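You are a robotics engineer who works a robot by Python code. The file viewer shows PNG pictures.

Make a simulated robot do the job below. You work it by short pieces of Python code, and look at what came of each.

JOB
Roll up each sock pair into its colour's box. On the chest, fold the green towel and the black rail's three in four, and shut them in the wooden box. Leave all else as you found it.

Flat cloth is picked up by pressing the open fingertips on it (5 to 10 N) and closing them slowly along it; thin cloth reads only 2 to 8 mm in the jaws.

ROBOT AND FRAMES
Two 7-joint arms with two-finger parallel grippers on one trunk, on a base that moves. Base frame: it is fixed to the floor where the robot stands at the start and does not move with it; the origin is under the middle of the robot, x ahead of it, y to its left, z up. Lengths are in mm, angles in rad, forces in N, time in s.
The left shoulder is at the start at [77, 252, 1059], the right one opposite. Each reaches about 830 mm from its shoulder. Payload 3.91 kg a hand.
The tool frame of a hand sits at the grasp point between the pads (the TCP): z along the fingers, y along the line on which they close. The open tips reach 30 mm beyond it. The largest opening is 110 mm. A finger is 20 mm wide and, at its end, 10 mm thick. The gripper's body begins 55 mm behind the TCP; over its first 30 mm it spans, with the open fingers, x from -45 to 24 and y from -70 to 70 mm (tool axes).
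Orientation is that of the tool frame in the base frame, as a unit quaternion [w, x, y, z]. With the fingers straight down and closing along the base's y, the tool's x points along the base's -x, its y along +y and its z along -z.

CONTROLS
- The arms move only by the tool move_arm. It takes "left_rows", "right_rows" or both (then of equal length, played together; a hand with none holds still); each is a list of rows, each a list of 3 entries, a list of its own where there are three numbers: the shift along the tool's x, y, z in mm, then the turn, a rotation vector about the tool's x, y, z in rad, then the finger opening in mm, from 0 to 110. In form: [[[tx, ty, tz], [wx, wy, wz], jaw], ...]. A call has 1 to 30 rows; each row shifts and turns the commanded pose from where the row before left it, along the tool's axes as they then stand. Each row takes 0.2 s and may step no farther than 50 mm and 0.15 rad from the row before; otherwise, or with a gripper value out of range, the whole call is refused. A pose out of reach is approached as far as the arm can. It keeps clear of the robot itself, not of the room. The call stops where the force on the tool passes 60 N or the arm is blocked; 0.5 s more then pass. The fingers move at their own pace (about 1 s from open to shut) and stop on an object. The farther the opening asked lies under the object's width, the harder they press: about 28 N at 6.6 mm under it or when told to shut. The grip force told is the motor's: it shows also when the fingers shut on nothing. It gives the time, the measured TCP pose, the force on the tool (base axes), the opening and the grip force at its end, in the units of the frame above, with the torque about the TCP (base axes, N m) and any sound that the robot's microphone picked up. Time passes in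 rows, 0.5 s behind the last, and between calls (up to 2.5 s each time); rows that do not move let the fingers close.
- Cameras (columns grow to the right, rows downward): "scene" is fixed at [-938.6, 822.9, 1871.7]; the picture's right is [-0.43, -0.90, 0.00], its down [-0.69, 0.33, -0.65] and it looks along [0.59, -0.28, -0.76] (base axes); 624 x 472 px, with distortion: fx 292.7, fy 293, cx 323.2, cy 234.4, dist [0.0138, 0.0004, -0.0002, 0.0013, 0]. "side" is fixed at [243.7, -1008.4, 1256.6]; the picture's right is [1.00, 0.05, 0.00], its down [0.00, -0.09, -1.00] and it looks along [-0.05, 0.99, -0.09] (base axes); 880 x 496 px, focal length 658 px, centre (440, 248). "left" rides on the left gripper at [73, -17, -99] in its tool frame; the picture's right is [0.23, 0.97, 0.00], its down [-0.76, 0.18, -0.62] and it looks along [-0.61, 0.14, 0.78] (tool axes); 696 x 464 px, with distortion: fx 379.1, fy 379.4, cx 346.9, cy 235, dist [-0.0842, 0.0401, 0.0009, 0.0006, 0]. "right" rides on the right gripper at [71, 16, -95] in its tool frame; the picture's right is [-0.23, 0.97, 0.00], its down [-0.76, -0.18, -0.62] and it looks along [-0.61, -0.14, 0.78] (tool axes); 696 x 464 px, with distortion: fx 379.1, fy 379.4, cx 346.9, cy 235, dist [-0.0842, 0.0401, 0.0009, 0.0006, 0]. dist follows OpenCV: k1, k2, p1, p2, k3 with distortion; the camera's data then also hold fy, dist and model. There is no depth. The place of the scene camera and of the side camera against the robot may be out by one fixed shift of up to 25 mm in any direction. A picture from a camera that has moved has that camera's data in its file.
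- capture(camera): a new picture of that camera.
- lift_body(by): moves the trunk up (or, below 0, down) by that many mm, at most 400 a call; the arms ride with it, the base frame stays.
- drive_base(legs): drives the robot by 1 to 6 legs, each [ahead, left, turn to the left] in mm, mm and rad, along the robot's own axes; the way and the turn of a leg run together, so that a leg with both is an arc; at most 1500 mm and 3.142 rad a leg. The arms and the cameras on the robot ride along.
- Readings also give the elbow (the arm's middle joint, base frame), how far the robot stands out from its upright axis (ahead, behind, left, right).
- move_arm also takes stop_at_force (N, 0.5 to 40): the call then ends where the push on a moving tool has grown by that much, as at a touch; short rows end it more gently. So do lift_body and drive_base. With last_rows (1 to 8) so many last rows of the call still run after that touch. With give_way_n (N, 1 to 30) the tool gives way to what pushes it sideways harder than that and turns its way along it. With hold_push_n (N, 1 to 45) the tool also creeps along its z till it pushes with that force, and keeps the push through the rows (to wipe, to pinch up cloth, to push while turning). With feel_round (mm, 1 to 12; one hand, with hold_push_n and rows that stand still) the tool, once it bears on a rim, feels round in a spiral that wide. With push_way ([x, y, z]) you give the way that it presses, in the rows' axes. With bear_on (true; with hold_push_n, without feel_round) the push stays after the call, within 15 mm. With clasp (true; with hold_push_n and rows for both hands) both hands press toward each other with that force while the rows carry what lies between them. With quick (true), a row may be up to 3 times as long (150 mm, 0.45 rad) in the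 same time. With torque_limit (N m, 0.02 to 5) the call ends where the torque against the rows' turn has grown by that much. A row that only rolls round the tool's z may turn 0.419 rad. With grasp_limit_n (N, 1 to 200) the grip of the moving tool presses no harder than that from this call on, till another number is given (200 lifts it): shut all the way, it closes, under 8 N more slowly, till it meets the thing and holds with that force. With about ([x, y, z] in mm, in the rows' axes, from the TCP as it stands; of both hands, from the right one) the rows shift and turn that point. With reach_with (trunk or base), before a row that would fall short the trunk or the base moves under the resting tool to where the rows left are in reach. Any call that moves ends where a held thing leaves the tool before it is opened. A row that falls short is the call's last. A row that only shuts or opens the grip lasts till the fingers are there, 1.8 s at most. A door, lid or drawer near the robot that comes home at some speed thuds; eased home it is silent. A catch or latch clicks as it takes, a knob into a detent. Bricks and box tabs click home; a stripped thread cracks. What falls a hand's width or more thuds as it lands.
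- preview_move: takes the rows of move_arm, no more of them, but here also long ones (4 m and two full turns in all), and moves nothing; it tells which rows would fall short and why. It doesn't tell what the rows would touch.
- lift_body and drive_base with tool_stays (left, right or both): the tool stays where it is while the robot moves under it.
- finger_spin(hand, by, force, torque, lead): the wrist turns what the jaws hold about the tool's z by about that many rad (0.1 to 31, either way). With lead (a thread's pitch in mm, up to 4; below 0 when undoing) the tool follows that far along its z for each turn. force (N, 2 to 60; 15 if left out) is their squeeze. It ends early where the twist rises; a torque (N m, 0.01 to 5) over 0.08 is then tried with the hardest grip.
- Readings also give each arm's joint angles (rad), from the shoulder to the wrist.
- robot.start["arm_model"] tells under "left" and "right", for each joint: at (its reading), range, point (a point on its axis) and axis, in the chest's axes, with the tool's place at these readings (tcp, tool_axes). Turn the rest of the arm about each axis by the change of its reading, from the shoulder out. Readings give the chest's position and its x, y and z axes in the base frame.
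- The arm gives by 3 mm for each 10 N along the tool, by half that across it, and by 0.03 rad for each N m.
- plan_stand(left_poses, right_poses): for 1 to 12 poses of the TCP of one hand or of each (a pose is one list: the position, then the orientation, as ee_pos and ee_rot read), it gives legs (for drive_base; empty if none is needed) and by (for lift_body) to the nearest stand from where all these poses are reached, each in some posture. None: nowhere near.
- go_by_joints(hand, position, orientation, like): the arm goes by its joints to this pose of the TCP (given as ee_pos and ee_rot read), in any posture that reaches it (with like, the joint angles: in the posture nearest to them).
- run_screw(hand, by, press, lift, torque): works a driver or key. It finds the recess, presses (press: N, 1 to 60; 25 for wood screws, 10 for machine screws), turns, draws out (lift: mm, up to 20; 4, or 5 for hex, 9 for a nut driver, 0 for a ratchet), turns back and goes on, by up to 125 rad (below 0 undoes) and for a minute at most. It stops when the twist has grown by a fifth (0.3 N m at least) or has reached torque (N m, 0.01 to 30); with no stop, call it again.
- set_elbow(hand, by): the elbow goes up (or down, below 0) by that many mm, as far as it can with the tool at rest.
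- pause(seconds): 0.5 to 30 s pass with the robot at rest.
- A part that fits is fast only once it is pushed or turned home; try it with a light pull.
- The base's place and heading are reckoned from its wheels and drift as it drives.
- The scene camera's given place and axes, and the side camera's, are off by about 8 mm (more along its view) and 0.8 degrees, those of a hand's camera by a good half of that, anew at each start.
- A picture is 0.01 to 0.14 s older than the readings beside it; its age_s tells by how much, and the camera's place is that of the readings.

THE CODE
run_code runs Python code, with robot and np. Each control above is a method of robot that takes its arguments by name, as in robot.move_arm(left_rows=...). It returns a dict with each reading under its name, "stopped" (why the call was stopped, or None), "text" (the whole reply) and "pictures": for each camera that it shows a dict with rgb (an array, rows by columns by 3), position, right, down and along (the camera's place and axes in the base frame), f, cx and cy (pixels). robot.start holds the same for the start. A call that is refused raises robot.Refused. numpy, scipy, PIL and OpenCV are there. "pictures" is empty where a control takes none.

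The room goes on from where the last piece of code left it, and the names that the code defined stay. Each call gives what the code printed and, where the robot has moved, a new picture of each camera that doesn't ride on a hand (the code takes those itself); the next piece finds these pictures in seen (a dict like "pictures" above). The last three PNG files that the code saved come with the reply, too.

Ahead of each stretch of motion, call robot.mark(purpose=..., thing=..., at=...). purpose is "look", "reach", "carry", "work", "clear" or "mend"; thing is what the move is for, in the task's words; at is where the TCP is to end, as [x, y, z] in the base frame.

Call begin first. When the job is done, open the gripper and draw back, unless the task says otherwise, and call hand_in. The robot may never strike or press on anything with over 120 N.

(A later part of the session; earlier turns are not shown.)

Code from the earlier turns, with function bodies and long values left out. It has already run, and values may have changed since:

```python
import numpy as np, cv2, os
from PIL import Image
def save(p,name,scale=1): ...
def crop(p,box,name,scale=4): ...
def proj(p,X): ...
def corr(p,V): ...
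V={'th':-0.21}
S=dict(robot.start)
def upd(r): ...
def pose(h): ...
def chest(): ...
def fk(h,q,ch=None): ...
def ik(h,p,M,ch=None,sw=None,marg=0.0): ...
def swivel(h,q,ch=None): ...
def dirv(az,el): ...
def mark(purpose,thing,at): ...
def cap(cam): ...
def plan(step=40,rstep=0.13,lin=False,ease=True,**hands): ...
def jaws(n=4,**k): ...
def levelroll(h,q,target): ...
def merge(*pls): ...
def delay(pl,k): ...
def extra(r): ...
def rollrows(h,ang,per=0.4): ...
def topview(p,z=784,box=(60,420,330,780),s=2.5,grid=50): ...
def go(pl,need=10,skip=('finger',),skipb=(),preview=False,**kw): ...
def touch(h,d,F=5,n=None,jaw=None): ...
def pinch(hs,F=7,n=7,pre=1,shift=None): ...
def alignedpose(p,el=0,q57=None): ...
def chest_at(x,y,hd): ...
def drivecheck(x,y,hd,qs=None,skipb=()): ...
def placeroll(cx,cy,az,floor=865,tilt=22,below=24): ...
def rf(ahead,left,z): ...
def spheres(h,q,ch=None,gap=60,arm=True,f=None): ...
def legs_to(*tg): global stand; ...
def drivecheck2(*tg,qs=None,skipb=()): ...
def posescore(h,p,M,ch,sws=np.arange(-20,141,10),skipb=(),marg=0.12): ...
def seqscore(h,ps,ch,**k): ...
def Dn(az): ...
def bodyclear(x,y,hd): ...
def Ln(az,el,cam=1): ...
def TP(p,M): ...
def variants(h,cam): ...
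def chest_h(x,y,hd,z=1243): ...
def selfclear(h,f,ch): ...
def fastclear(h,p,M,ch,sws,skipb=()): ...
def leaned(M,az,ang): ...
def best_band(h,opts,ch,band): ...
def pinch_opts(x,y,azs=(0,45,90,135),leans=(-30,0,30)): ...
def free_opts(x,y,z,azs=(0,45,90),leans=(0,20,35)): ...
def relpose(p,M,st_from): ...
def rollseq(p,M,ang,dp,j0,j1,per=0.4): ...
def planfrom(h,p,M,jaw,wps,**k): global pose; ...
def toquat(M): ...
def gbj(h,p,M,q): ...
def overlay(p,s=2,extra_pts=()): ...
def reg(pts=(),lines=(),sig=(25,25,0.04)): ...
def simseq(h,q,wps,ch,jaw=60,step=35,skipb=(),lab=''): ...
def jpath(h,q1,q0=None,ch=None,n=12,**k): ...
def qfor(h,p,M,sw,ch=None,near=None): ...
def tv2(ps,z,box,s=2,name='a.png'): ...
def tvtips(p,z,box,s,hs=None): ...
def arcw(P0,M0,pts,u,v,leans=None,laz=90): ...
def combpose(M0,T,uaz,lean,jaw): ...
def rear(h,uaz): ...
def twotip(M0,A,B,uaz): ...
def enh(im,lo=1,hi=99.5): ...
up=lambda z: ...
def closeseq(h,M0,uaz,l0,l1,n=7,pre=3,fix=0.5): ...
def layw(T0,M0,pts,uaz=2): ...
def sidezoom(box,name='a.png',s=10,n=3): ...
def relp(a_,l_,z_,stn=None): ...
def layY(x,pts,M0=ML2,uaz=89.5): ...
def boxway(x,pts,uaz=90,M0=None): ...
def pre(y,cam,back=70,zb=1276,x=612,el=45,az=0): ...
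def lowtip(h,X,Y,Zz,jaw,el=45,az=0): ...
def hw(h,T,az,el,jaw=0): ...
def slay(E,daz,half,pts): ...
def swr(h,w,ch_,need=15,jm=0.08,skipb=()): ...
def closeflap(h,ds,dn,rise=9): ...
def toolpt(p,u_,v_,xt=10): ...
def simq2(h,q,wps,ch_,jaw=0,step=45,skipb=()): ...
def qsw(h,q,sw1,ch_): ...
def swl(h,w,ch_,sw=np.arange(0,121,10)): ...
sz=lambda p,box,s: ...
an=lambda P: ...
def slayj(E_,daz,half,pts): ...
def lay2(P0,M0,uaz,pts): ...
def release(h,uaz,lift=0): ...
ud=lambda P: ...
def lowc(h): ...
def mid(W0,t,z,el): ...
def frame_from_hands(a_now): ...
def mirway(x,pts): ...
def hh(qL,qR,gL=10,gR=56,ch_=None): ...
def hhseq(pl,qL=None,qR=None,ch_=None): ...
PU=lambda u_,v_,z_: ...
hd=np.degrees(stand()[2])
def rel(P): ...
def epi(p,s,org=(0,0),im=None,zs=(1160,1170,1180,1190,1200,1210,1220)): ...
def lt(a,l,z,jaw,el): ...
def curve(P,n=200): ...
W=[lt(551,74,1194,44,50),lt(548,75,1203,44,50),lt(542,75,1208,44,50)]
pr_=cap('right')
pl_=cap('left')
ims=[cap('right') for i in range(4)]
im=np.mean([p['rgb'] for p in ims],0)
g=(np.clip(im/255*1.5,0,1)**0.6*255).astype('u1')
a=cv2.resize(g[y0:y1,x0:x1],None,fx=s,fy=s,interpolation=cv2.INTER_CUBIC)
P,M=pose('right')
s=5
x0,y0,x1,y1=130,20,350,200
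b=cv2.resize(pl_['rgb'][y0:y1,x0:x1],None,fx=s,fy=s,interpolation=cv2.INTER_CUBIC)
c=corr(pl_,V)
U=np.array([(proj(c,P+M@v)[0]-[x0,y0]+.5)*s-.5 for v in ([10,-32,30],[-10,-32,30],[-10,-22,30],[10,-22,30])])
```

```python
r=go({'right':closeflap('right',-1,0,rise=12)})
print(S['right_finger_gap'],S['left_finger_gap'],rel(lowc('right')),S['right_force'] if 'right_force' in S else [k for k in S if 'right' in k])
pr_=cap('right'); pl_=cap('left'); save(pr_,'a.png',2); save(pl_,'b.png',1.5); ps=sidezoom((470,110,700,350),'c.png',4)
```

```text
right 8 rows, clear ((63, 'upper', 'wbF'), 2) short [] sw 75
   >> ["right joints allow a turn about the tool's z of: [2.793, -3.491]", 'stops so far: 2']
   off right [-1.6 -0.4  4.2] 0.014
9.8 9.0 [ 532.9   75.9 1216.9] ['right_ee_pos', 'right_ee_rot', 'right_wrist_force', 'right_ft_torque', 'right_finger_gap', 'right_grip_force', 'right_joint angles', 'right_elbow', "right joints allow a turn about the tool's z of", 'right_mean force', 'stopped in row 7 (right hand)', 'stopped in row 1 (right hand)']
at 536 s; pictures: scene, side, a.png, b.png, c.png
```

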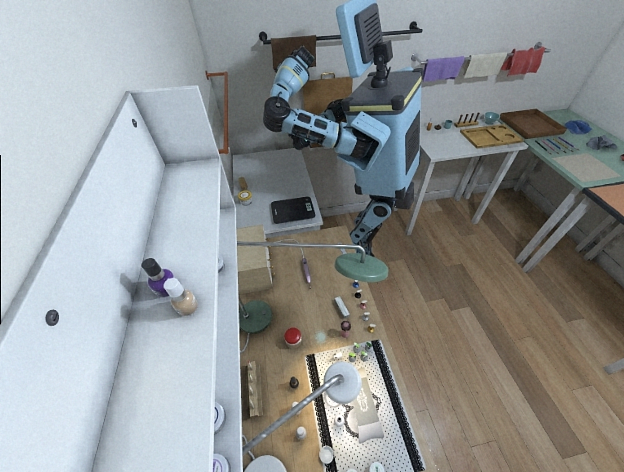

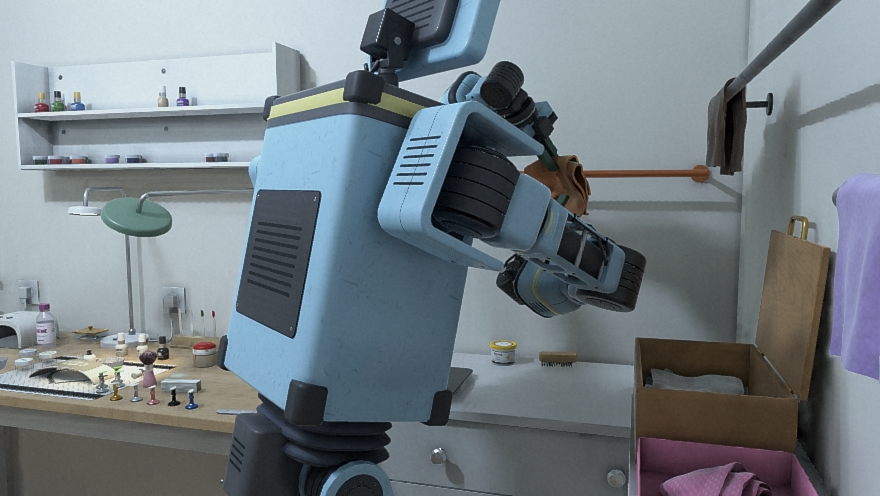

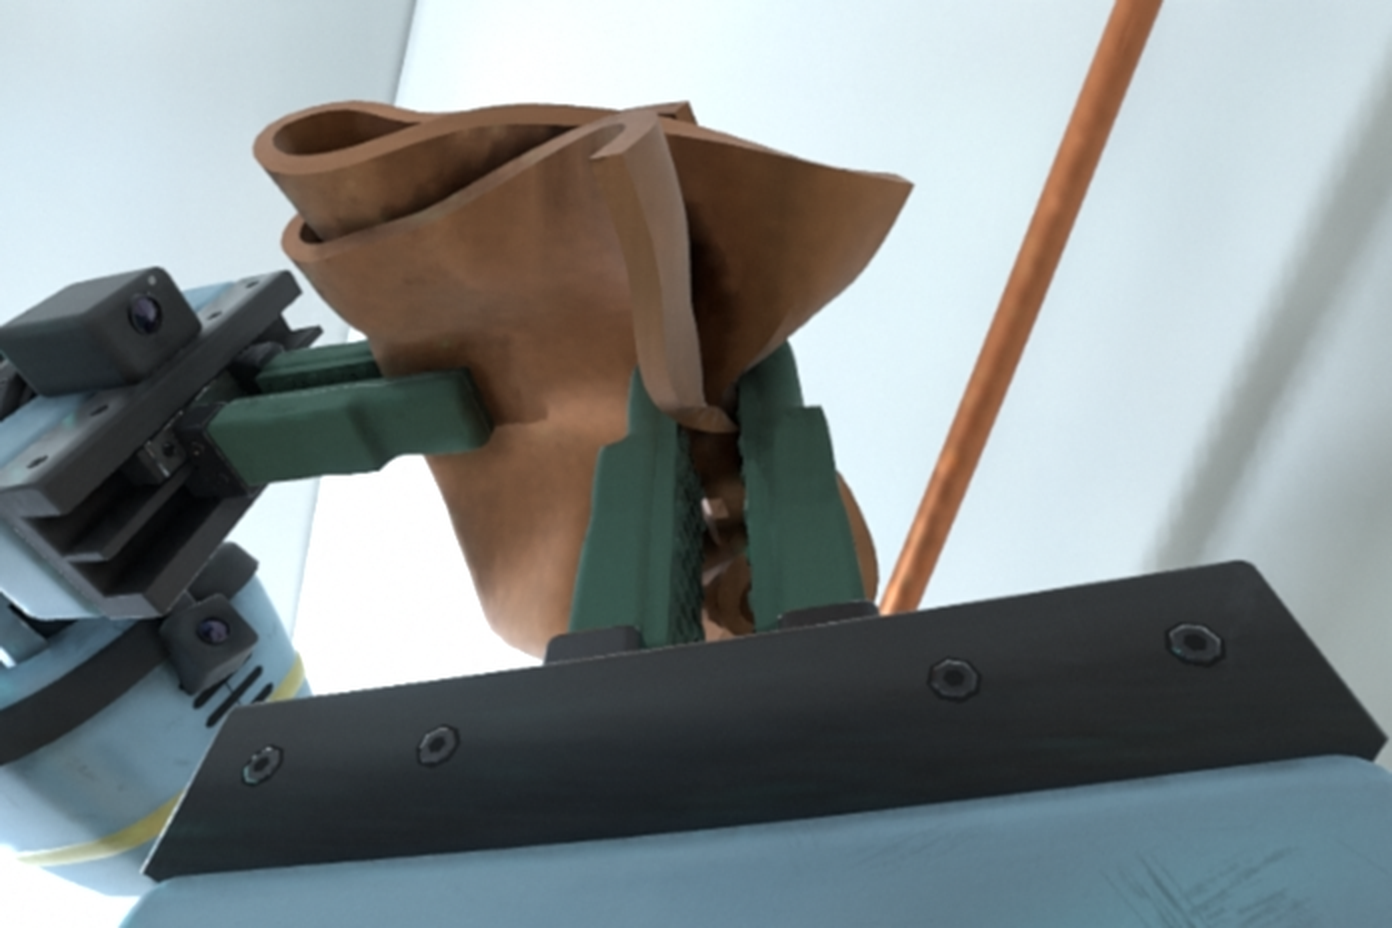

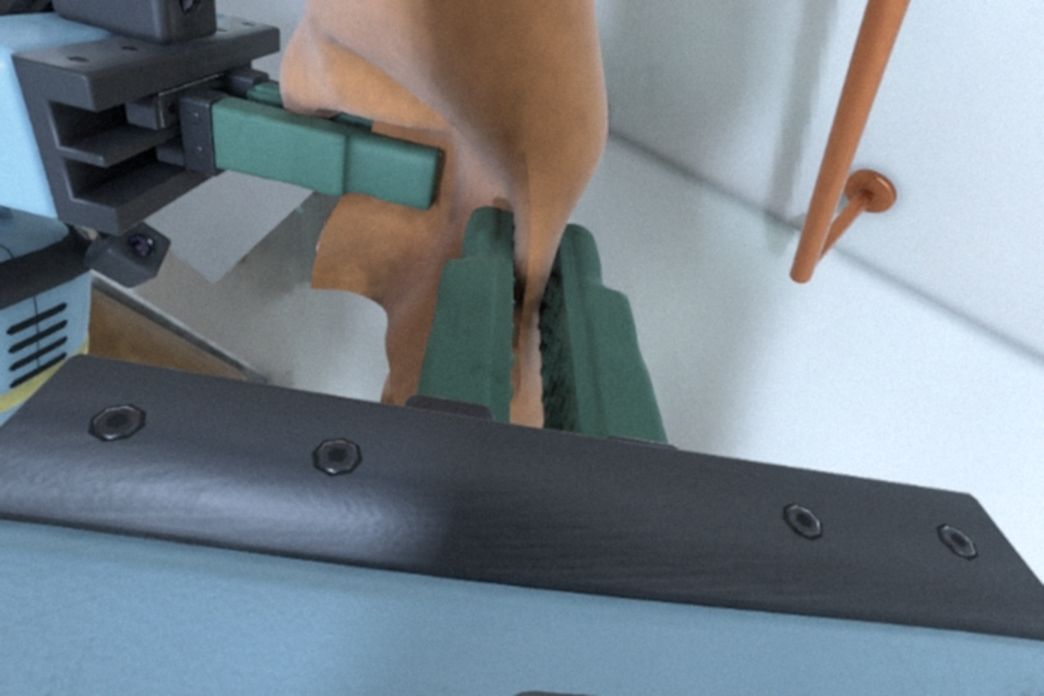

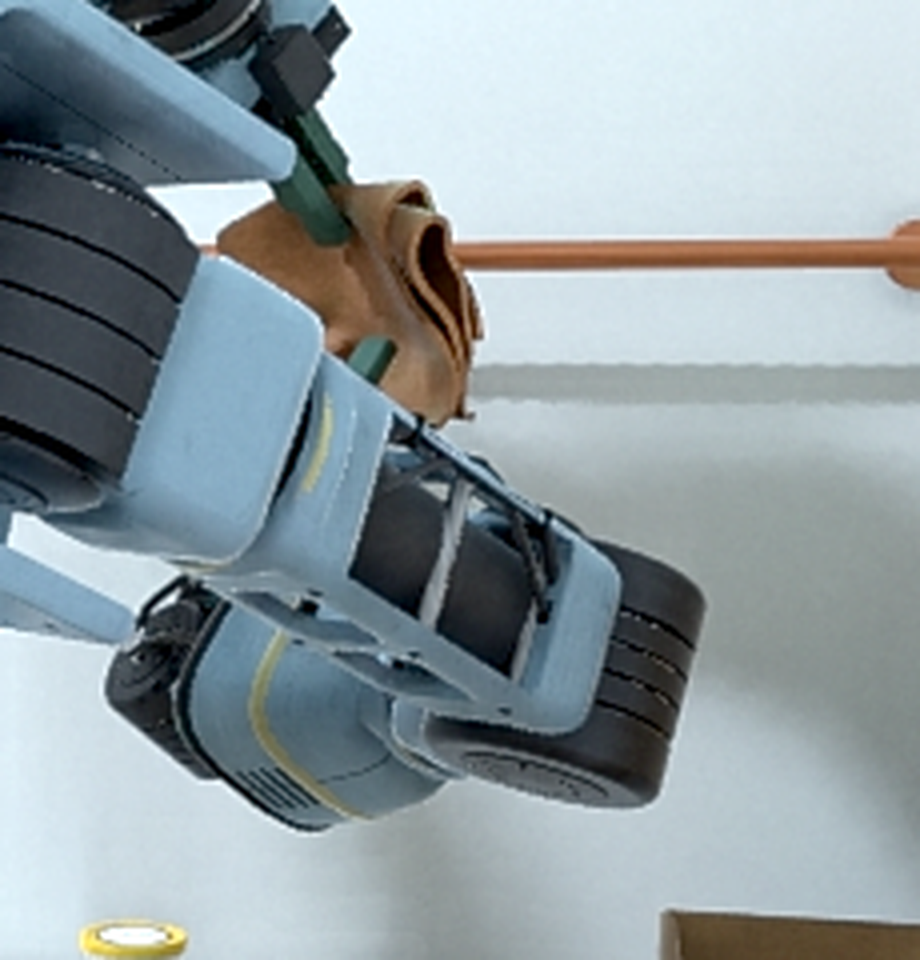

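```python
print(S['right_wrist_force'],S['left_wrist_force'])
qL=np.array(S['left_joint angles']); qR=np.array(S['right_joint angles']); ch0=chest()
def T_(h,a,l,z,el,jaw=0): return hw(h,relp(a,l,z),hd,el,jaw)
WL=[T_('left',525,80,1280,-47),T_('left',560,79,1255,-52),T_('left',582,78,1215,-58)]
WR=[T_('right',528,76,1212,44),T_('right',520,76,1195,30),T_('right',510,76,1180,12)]
pl=plan(step=16,rstep=0.1,left=WL,right=WR)
q1=simseq('left',qL,WL,ch0,jaw=0); q2=simseq('right',qR,WR,ch0,jaw=0); print(hhseq(pl))
for a,b in zip(pl['left'],pl['right']): print(np.round(np.linalg.norm(a[0]+30*a[1][:,2]-b[0]-30*b[1][:,2])),end=' ')
print(); print(np.linalg.norm(pose('left')[0]+30*pose('left')[1][:,2]-pose('right')[0]-30*pose('right')[1][:,2]))
crop(pr_,(290,150,450,330),'a.png',6)
```

```text
[-3.6, -1.8, 9.6] [3.6, 2.0, -8.7]
     left 5 clear ((138, 'upper', 'orail'), 4) self 80 short [] jm 0.27 minq4 1.53 sw [88, 86, 85] [2.0, 0.4, -1.4, 1.5, 1.2, -1.6, -0.5]
     right 7 clear ((42, 'upper', 'wbF'), 5) self 36 short [] jm 0.37 minq4 1.44 sw [75, 67, 60] [1.2, -0.0, -1.4, 1.8, -0.7, -1.6, -0.3]
((31, 'finger', 'finger'), 1)
70.0 68.0 68.0 70.0 72.0 74.0 77.0 79.0 80.0 
71.87222910811525
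at 536 s; pictures: a.png
```

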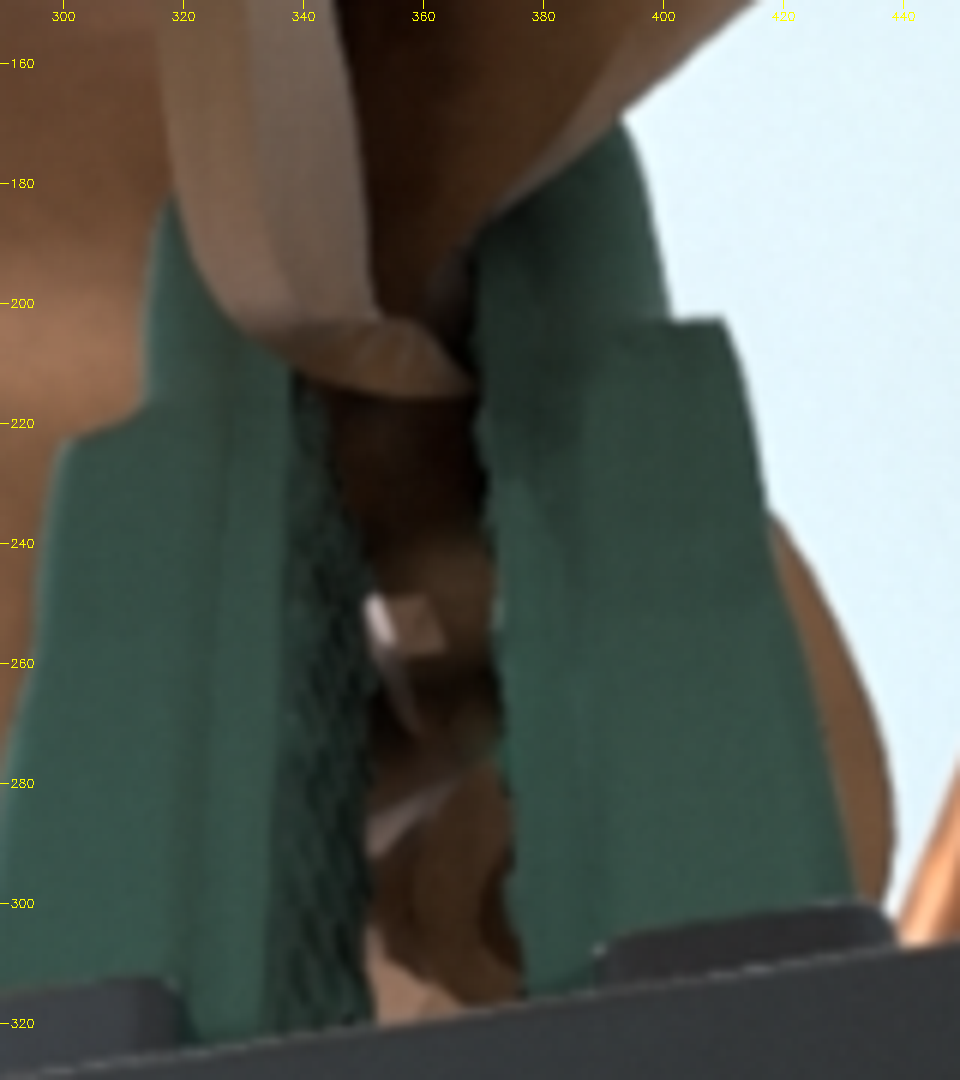

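```python
WL=[T_('left',520,80,1274,-47),T_('left',552,79,1256,-50),T_('left',573,78,1226,-55)]
WR=[T_('right',529,76,1214,44),T_('right',524,76,1203,33),T_('right',520,76,1195,22)]
pl=plan(step=14,rstep=0.09,left=WL,right=WR); print(hhseq(pl))
print([round(np.linalg.norm(a[0]+30*a[1][:,2]-b[0]-30*b[1][:,2])) for a,b in zip(pl['left'],pl['right'])])
mark('mend','orange towel',WL[-1][0])
r=go(pl); print(S['right_wrist_force'],S['left_wrist_force'],S['right_finger_gap'],S['left_finger_gap'])
pr_=cap('right'); pl_=cap('left'); save(pr_,'a.png',2); save(pl_,'b.png',1.5); ps=sidezoom((470,110,700,350),'c.png',4)
```

```text
((22, 'finger', 'finger'), 1)
[67, 60, 58, 59, 60, 61, 61, 61]
left 8 rows, clear ((137, 'upper', 'orail'), 7) short [] sw 85
right 8 rows, clear ((48, 'upper', 'wbF'), 6) short [] sw 65
   >> ["left joints allow a turn about the tool's z of: [2.618, -3.665]", "right joints allow a turn about the tool's z of: [3.491, -3.665]", 'stops so far: 2']
   off left [-0.  -0.6  4.4] 0.009
   off right [ 0.2 -0.3 -3.3] 0.02
[0.4, 0.1, 0.5] [-0.4, 0.1, -0.3] 8.2 9.0
at 539 s; pictures: scene, side, a.png, b.png, c.png
```

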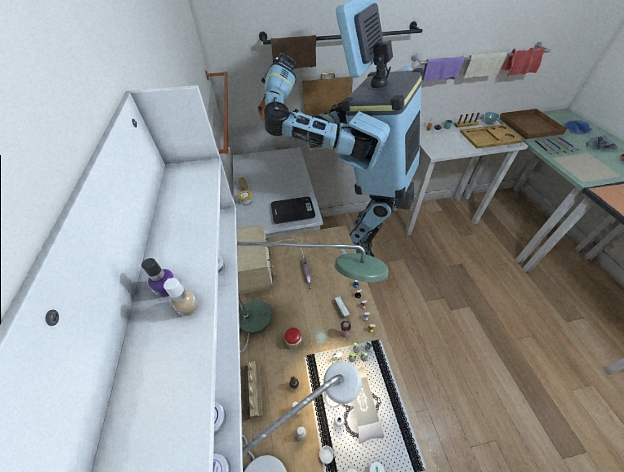

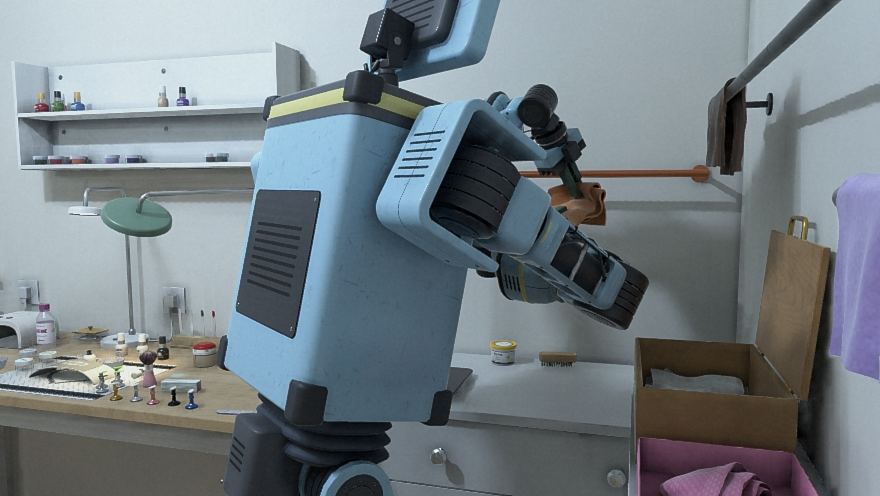

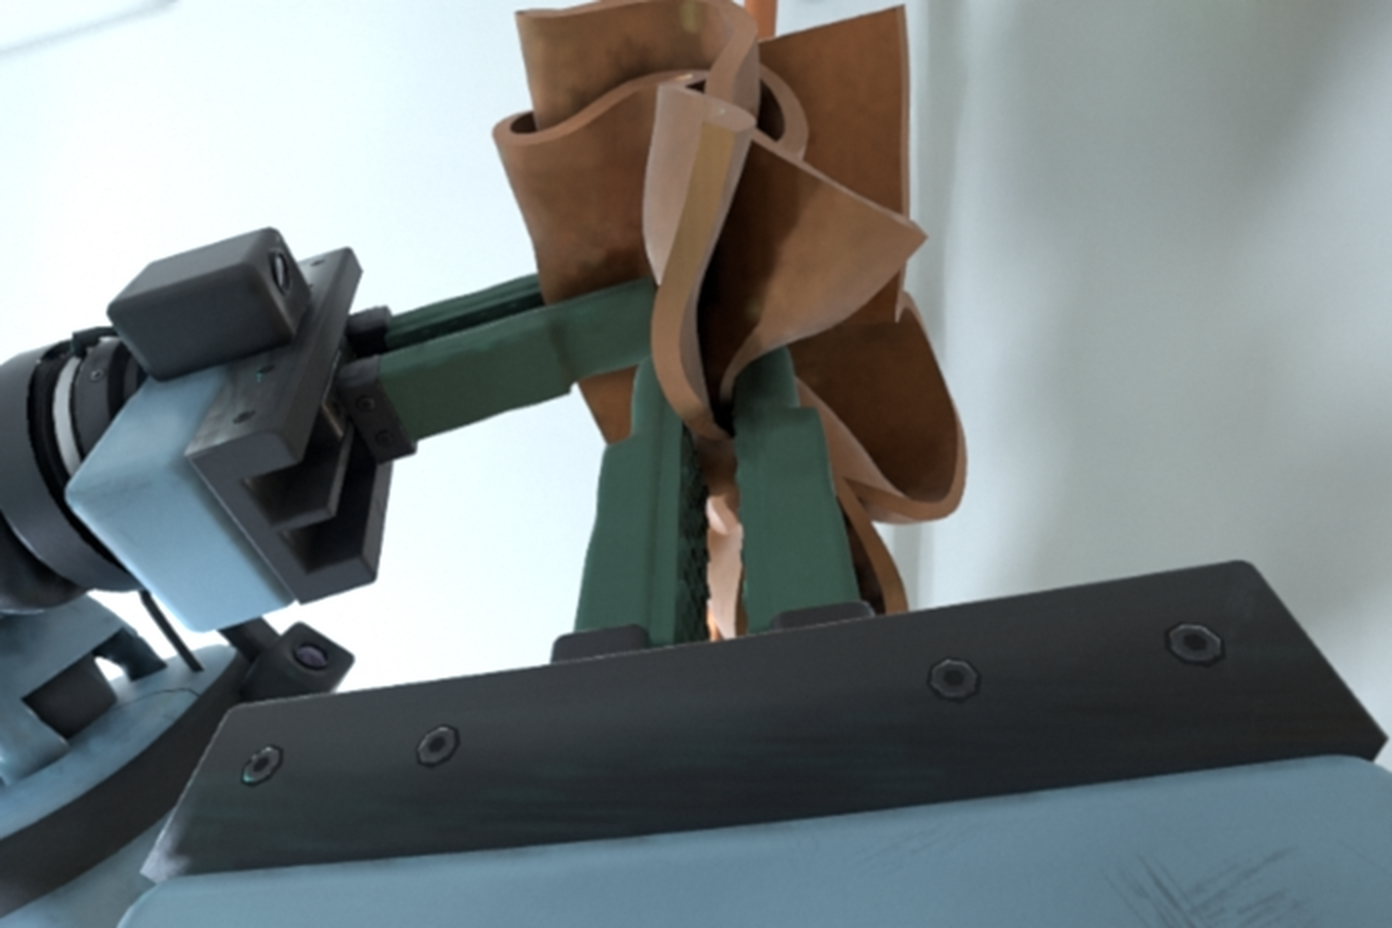

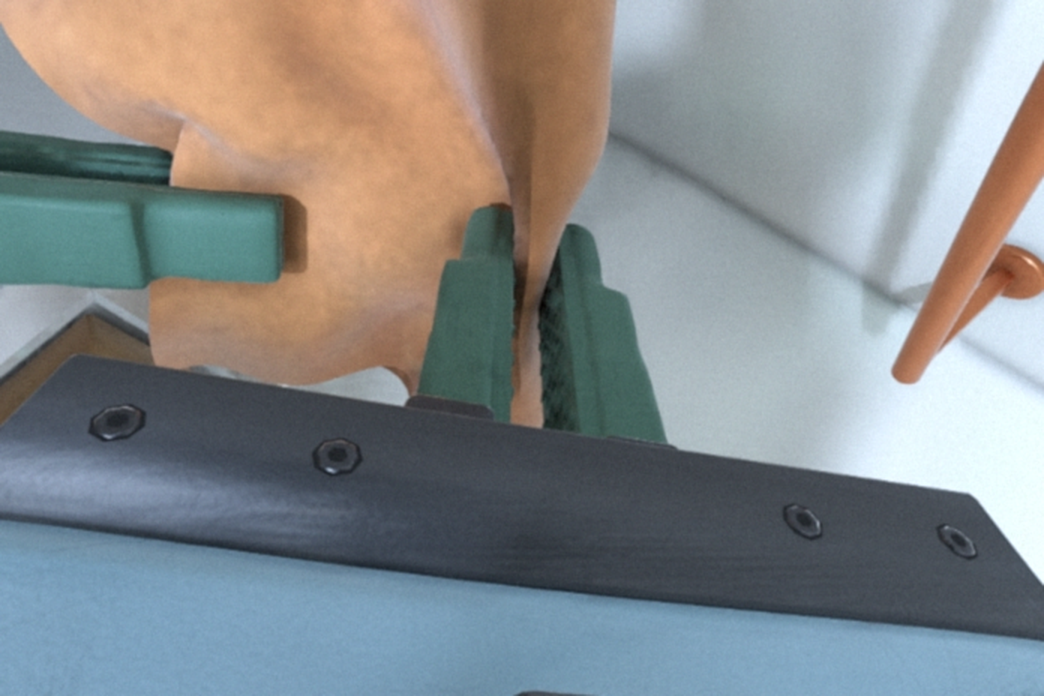

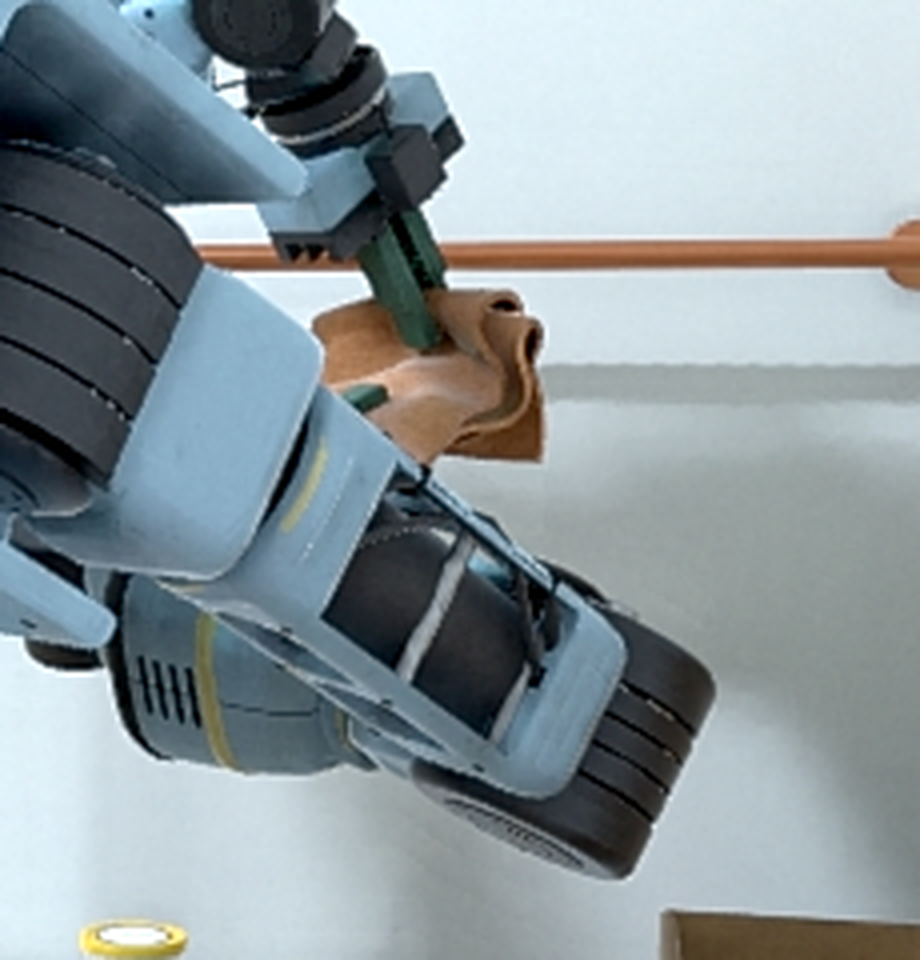

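```python
qL=np.array(S['left_joint angles']); qR=np.array(S['right_joint angles']); ch0=chest()
WL=[T_('left',573,78,1228,-55,22),T_('left',562,82,1252,-55,40),T_('left',552,130,1272,-54,50),T_('left',540,225,1200,-58,50),T_('left',525,250,1060,-66,50)]
q1=simseq('left',qL,WL,ch0,jaw=0)
print(rel(np.r_[335,432,0]))
E_=relp(463,40,0)[:2]
def sR(pts,E=None,az=None,jaw=0):
    E=E_ if E is None else E; az=hd if az is None else az
    return [hw('right',np.r_[(np.r_[E,0]+dirv(az,0)*p_[0])[:2],p_[1]],az,p_[2],p_[3] if len(p_)>3 else jaw) for p_ in pts]
P_=[(30,1140,0),(10,1060,-25),(-10,1000,-42),(40,965,-48),(110,900,-50),(160,862,-50),(110,855,-53),(60,825,-54),(32,802,-52)]
pR,MR=pose('right')
for t,q_ in ik('right',pR,MR,ch0,sw=np.array([65,80,90,100,110]),marg=0.04):
    if q_[5]>0 or q_[0]<-0.3: continue
    print(t,np.round(q_,2),np.round(fk('right',q_,ch0).get('elbow',0)) if isinstance(fk('right',q_,ch0),dict) else '')
    q2=simseq('right',q_,sR(P_),ch0,jaw=0); print('      hh',hh(q1,q2))
print(S['right_elbow'],fk('right',qR,ch0).keys())
```

```text
left 12 clear ((88, 'body', 'orail'), 8) self 82 short [] jm 0.29 minq4 1.61 sw [85, 80, 83] [1.7, 0.9, -1.4, 1.9, 1.2, -1.5, -0.6]
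[462.6  34.    0. ]
65 [ 1.3  0.  -1.5  1.7 -0.9 -1.6 -0.2] 0
     right 20 clear ((6, 'upper', 'wbF'), 6) self 20 short [] jm 0.11 minq4 1.11 sw [63, 39, 36] [0.8, 0.0, -1.2, 1.4, -0.1, -1.4, -0.4]
      hh (177, 'body', 'wrist')
80 [ 1.5  0.  -1.7  1.7 -0.7 -1.7 -0. ] 0
     right 20 clear ((-2, 'upper', 'wbF'), 19) self 29 short [] jm 0.1 minq4 1.11 sw [78, 53, 51] [1.0, 0.1, -1.4, 1.4, 0.1, -1.4, -0.2]
      hh (177, 'body', 'wrist')
90 [ 1.6 -0.  -1.8  1.7 -0.6 -1.8  0.1] 0
     right 20 clear ((-2, 'upper', 'wbF'), 19) self 34 short [] jm 0.11 minq4 1.11 sw [88, 63, 61] [1.1, 0.1, -1.5, 1.4, 0.2, -1.4, -0.1]
      hh (177, 'body', 'wrist')
100 [ 1.7 -0.  -1.9  1.7 -0.4 -1.9  0.2] 0
     right 20 clear ((13, 'upper', 'wbF'), 19) self 37 short [] jm 0.08 minq4 1.11 sw [98, 72, 70] [1.2, 0.1, -1.6, 1.4, 0.3, -1.4, -0.0]
      hh (177, 'body', 'wrist')
110 [ 1.9 -0.1 -2.   1.7 -0.3 -1.9  0.3] 0
     right 20 clear ((37, 'upper', 'wbF'), 19) self 33 short [] jm 0.06 minq4 1.11 sw [108, 82, 80] [1.3, 0.1, -1.8, 1.4, 0.4, -1.3, 0.1]
      hh (177, 'body', 'wrist')
[470.2, 50.1, 1076.0] dict_keys(['S', 'E', 'W', 'p', 'M'])
at 539 s; pictures: none, as the robot has not moved
```

```python
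print('                  ',''.join('%3d '%t for t in np.arange(0,121,10)))
for p_ in [(50,1175,0),(40,1150,-15),(30,1110,-25)]+P_[1:]+[(0,830,-52),(-21,872,-56)]:
    print('%-18s'%str(p_),swl('right',sR([p_])[0],ch0))
q2=simseq('right',qR,sR([(52,1185,8),(42,1160,-10),(30,1120,-25)]),ch0,jaw=0)
```

```text
0  10  20  30  40  50  60  70  80  90 100 110 120 
(50, 1175, 0)       99s 99s 74s 38  16  19  46  84  99  83  70  76  91 
(40, 1150, -15)      .  99s 78s 44s 26  33  61  99  99  75  69  77  93 
(30, 1110, -25)      .  99s 77s 43  24  31  59  98  99  76  68  77  93 
(10, 1060, -25)     99s 99s 76s 38  11   9  34  71  99  91  75  79  95 
(-10, 1000, -42)    99s 99s 73s 36   9   8  33  70  99  92  75  77  92 
(40, 965, -48)      99s 99s 63s 30   9  12  35  69  99  97  78  73  84 
(110, 900, -50)     96s 89s 60s 35  19  18  32  56  83  96  96  94  94 
(160, 862, -50)     97s 86s 68s 51s 41  39  46  59  66  74  82  93  99 
(110, 855, -53)     94s 90s 63s 40  23  19  27  45  67  76  87  94  94 
(60, 825, -54)      78s 78s 68s 39  15   3   8  26  51  70  78  78  78 
(32, 802, -52)      51s 51s 51s 43  17  -1  -3  13  37  51  51  51  51 
(0, 830, -52)       79s 79s 71  38  10  -9  -6  16  45  77  79  79  79 
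(-21, 872, -56)     99s 99s 68  34   4 -10   4  33  67  99  99  93  96 
     right 8 clear ((30, 'upper', 'wbF'), 7) self 33 short [] jm 0.11 minq4 1.81 sw [63, 53, 46] [1.2, -0.0, -1.1, 2.0, -0.2, -1.9, -0.5]
at 539 s; pictures: none, as the robot has not moved
```

```python
plL=plan(step=32,left=WL)
plR=plan(step=10,rstep=0.08,right=sR([(52,1187,8),(44,1170,-10)],E=relp(463,62,0)[:2]))
print(len(plL['left']),len(plR['right']),[round(w[2]) for w in plL['left']])
pl=merge(plL,delay(plR,4)); print(hhseq(pl))
mark('clear','orange towel',WL[-1][0])
r=go(pl); print(S['right_finger_gap'],S['left_finger_gap'])
pr_=cap('right'); pl_=cap('left'); save(pr_,'a.png',1.5); save(pl_,'b.png',2); ps=sidezoom((470,150,700,390),'c.png',4)
```

```text
13 8 [15, 35, 45, 50, 50, 50, 50, 50, 50, 50, 50, 50, 50]
((35, 'finger', 'finger'), 0)
left 13 rows, clear ((87, 'body', 'orail'), 9) short [] sw 83
right 13 rows, clear ((42, 'upper', 'wbF'), 6) short [] sw 52
   >> ["left joints allow a turn about the tool's z of: [2.443, -3.665]", "right joints allow a turn about the tool's z of: [1.396, -3.665]", 'stops so far: 2']
7.4 50.3
at 543 s; pictures: scene, side, a.png, b.png, c.png
```

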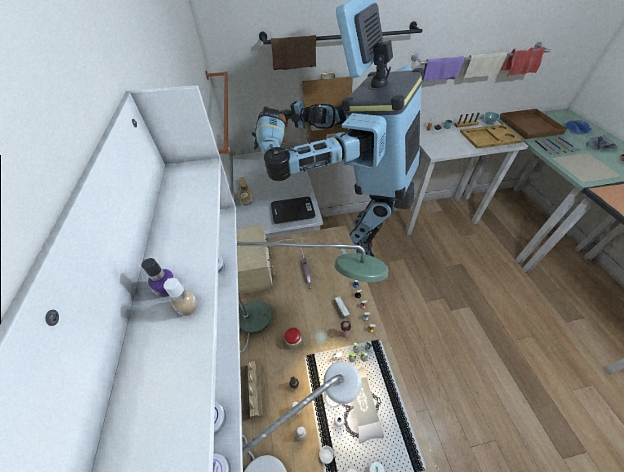

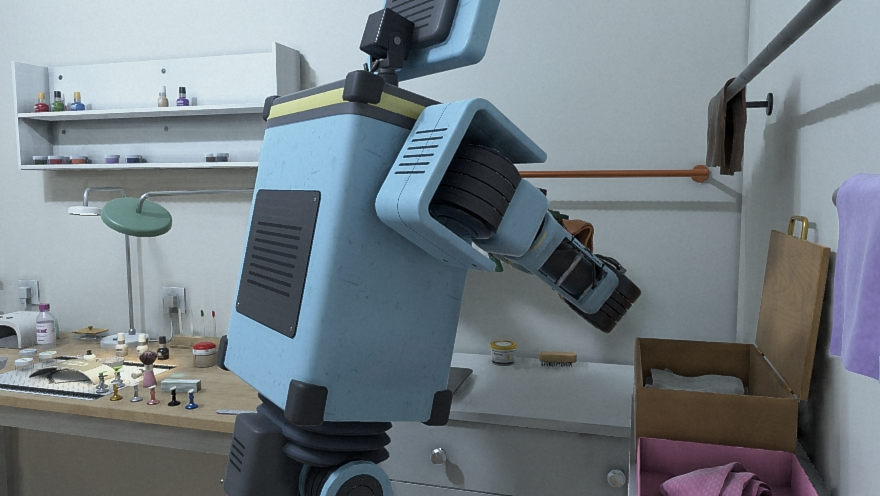

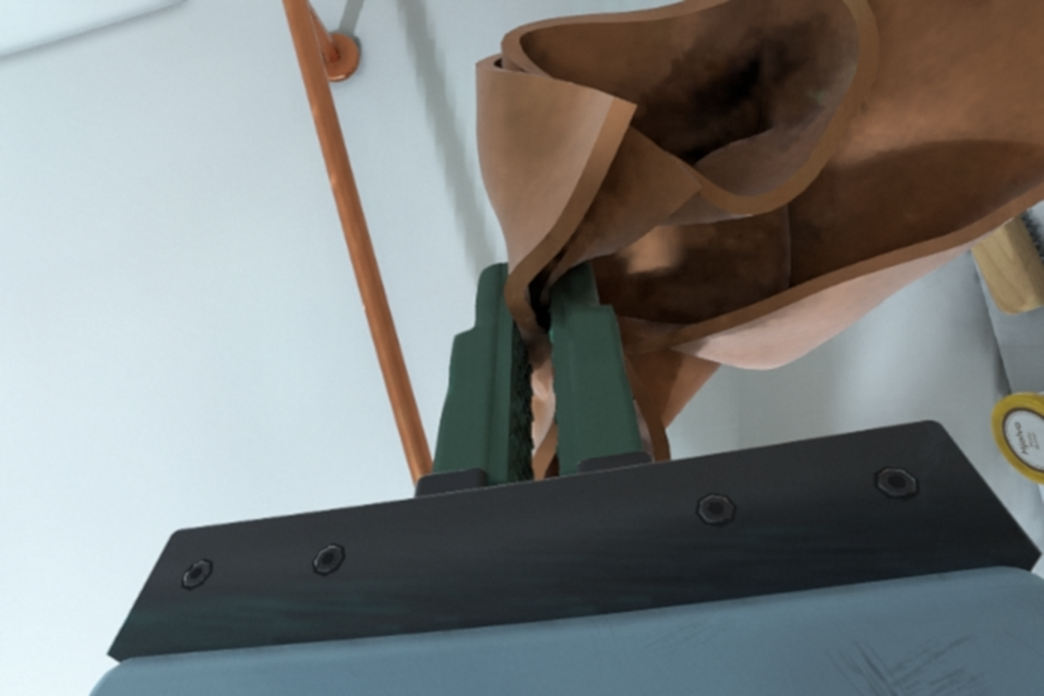

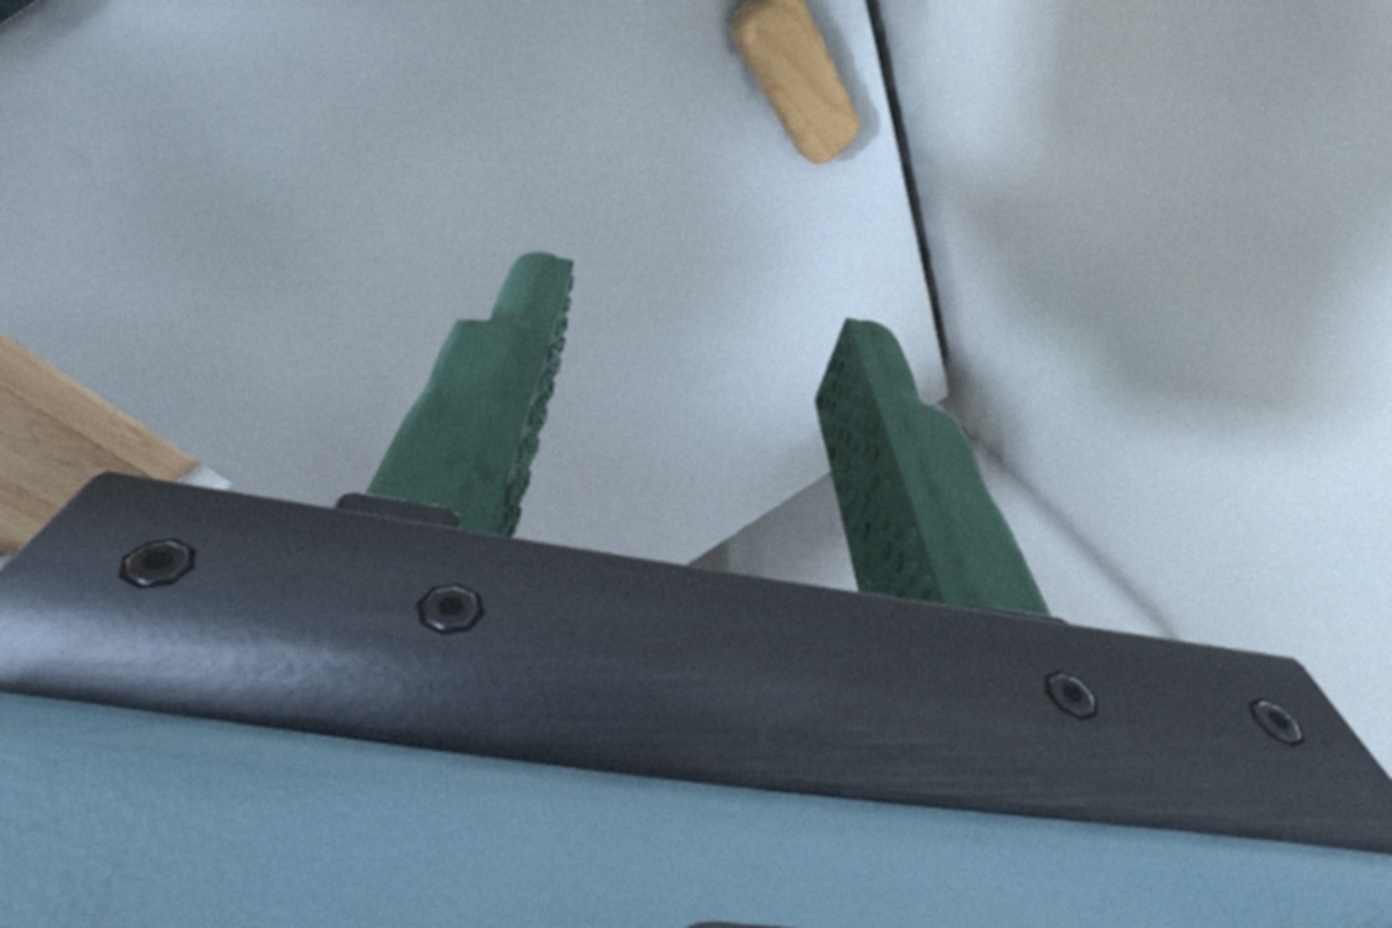

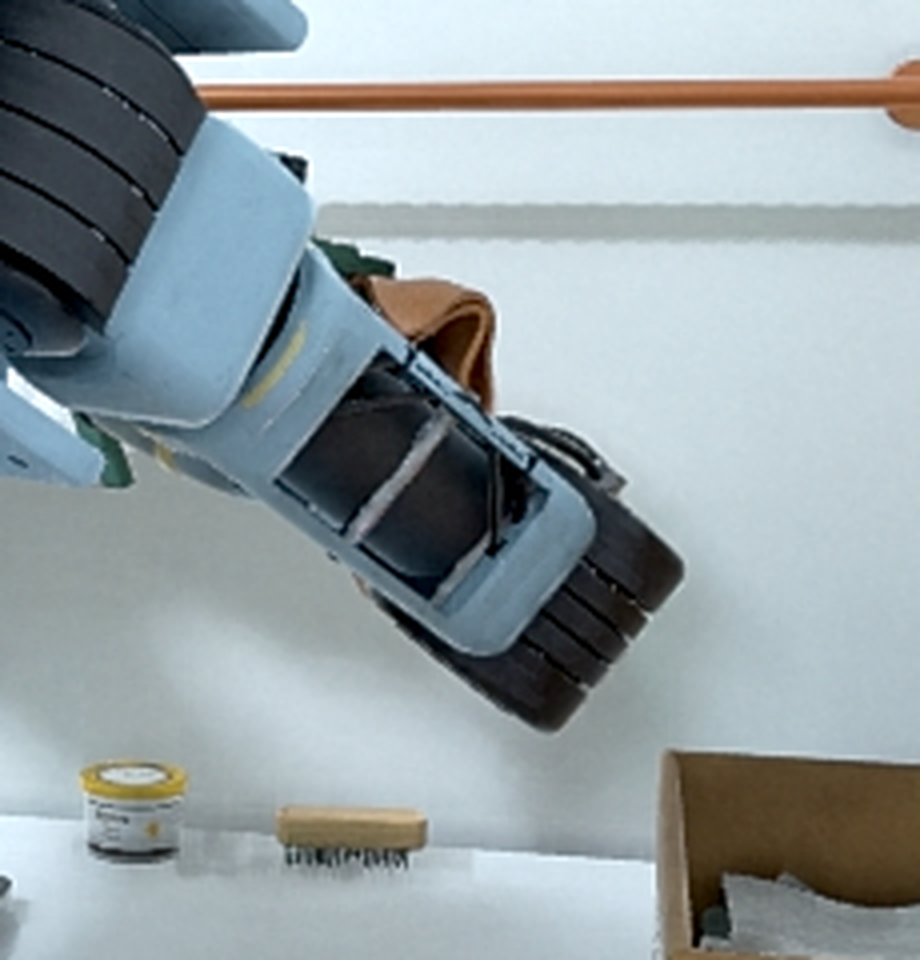

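```python
def elbow_to(h,sw):
    p,M=pose(h); ch_=chest(); q0=np.array(S[h+'_joint angles'])
    c=[q_ for t,q_ in ik(h,p,M,ch_,sw=np.array([sw]),marg=0.02)]
    q_=min(c,key=lambda x:np.abs(x-q0).sum()); return fk(h,q_,ch_)['E'][2]-fk(h,q0,ch_)['E'][2],q_
for sw in (90,95,100,105):
    by,q_=elbow_to('right',sw); print(sw,round(by),np.round(q_,2)); simseq('right',q_,sR(P_[1:]),ch0,jaw=0)
by,q_=elbow_to('right',100)
mark('mend','orange towel',pose('right')[0])
r=upd(robot.set_elbow(hand='right',by=float(by))); print(swivel('right',np.array(S['right_joint angles'])),S['right_finger_gap'])
pr_=cap('right'); save(pr_,'a.png',2); ps=sidezoom((480,190,660,370),'c.png',6)
```

```text
90 150 [ 1.7  0.1 -1.6  1.9  0.1 -1.9  0.1]
     right 17 clear ((23, 'upper', 'wbF'), 16) self 37 short [] jm 0.13 minq4 1.1 sw [89, 77, 75] [1.2, 0.1, -1.7, 1.4, 0.3, -1.3, 0.0]
95 172 [ 1.8  0.  -1.7  1.9  0.2 -1.9  0.2]
     right 17 clear ((36, 'upper', 'wbF'), 16) self 37 short [] jm 0.14 minq4 1.1 sw [94, 82, 80] [1.3, 0.1, -1.8, 1.4, 0.4, -1.3, 0.1]
100 193 [ 1.9  0.  -1.7  1.9  0.3 -1.8  0.2]
     right 17 clear ((50, 'upper', 'wbF'), 16) self 37 short [] jm 0.16 minq4 1.1 sw [99, 87, 85] [1.3, 0.1, -1.8, 1.4, 0.4, -1.3, 0.2]
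105 214 [ 1.9  0.  -1.8  1.9  0.3 -1.8  0.3]
     right 17 clear ((51, 'body', 'chest'), 16) self 37 short [] jm 0.18 minq4 1.1 sw [104, 92, 90] [1.4, 0.0, -1.9, 1.4, 0.5, -1.3, 0.2]
98.33456722629776 7.4
at 547 s; pictures: scene, side, a.png, c.png
```

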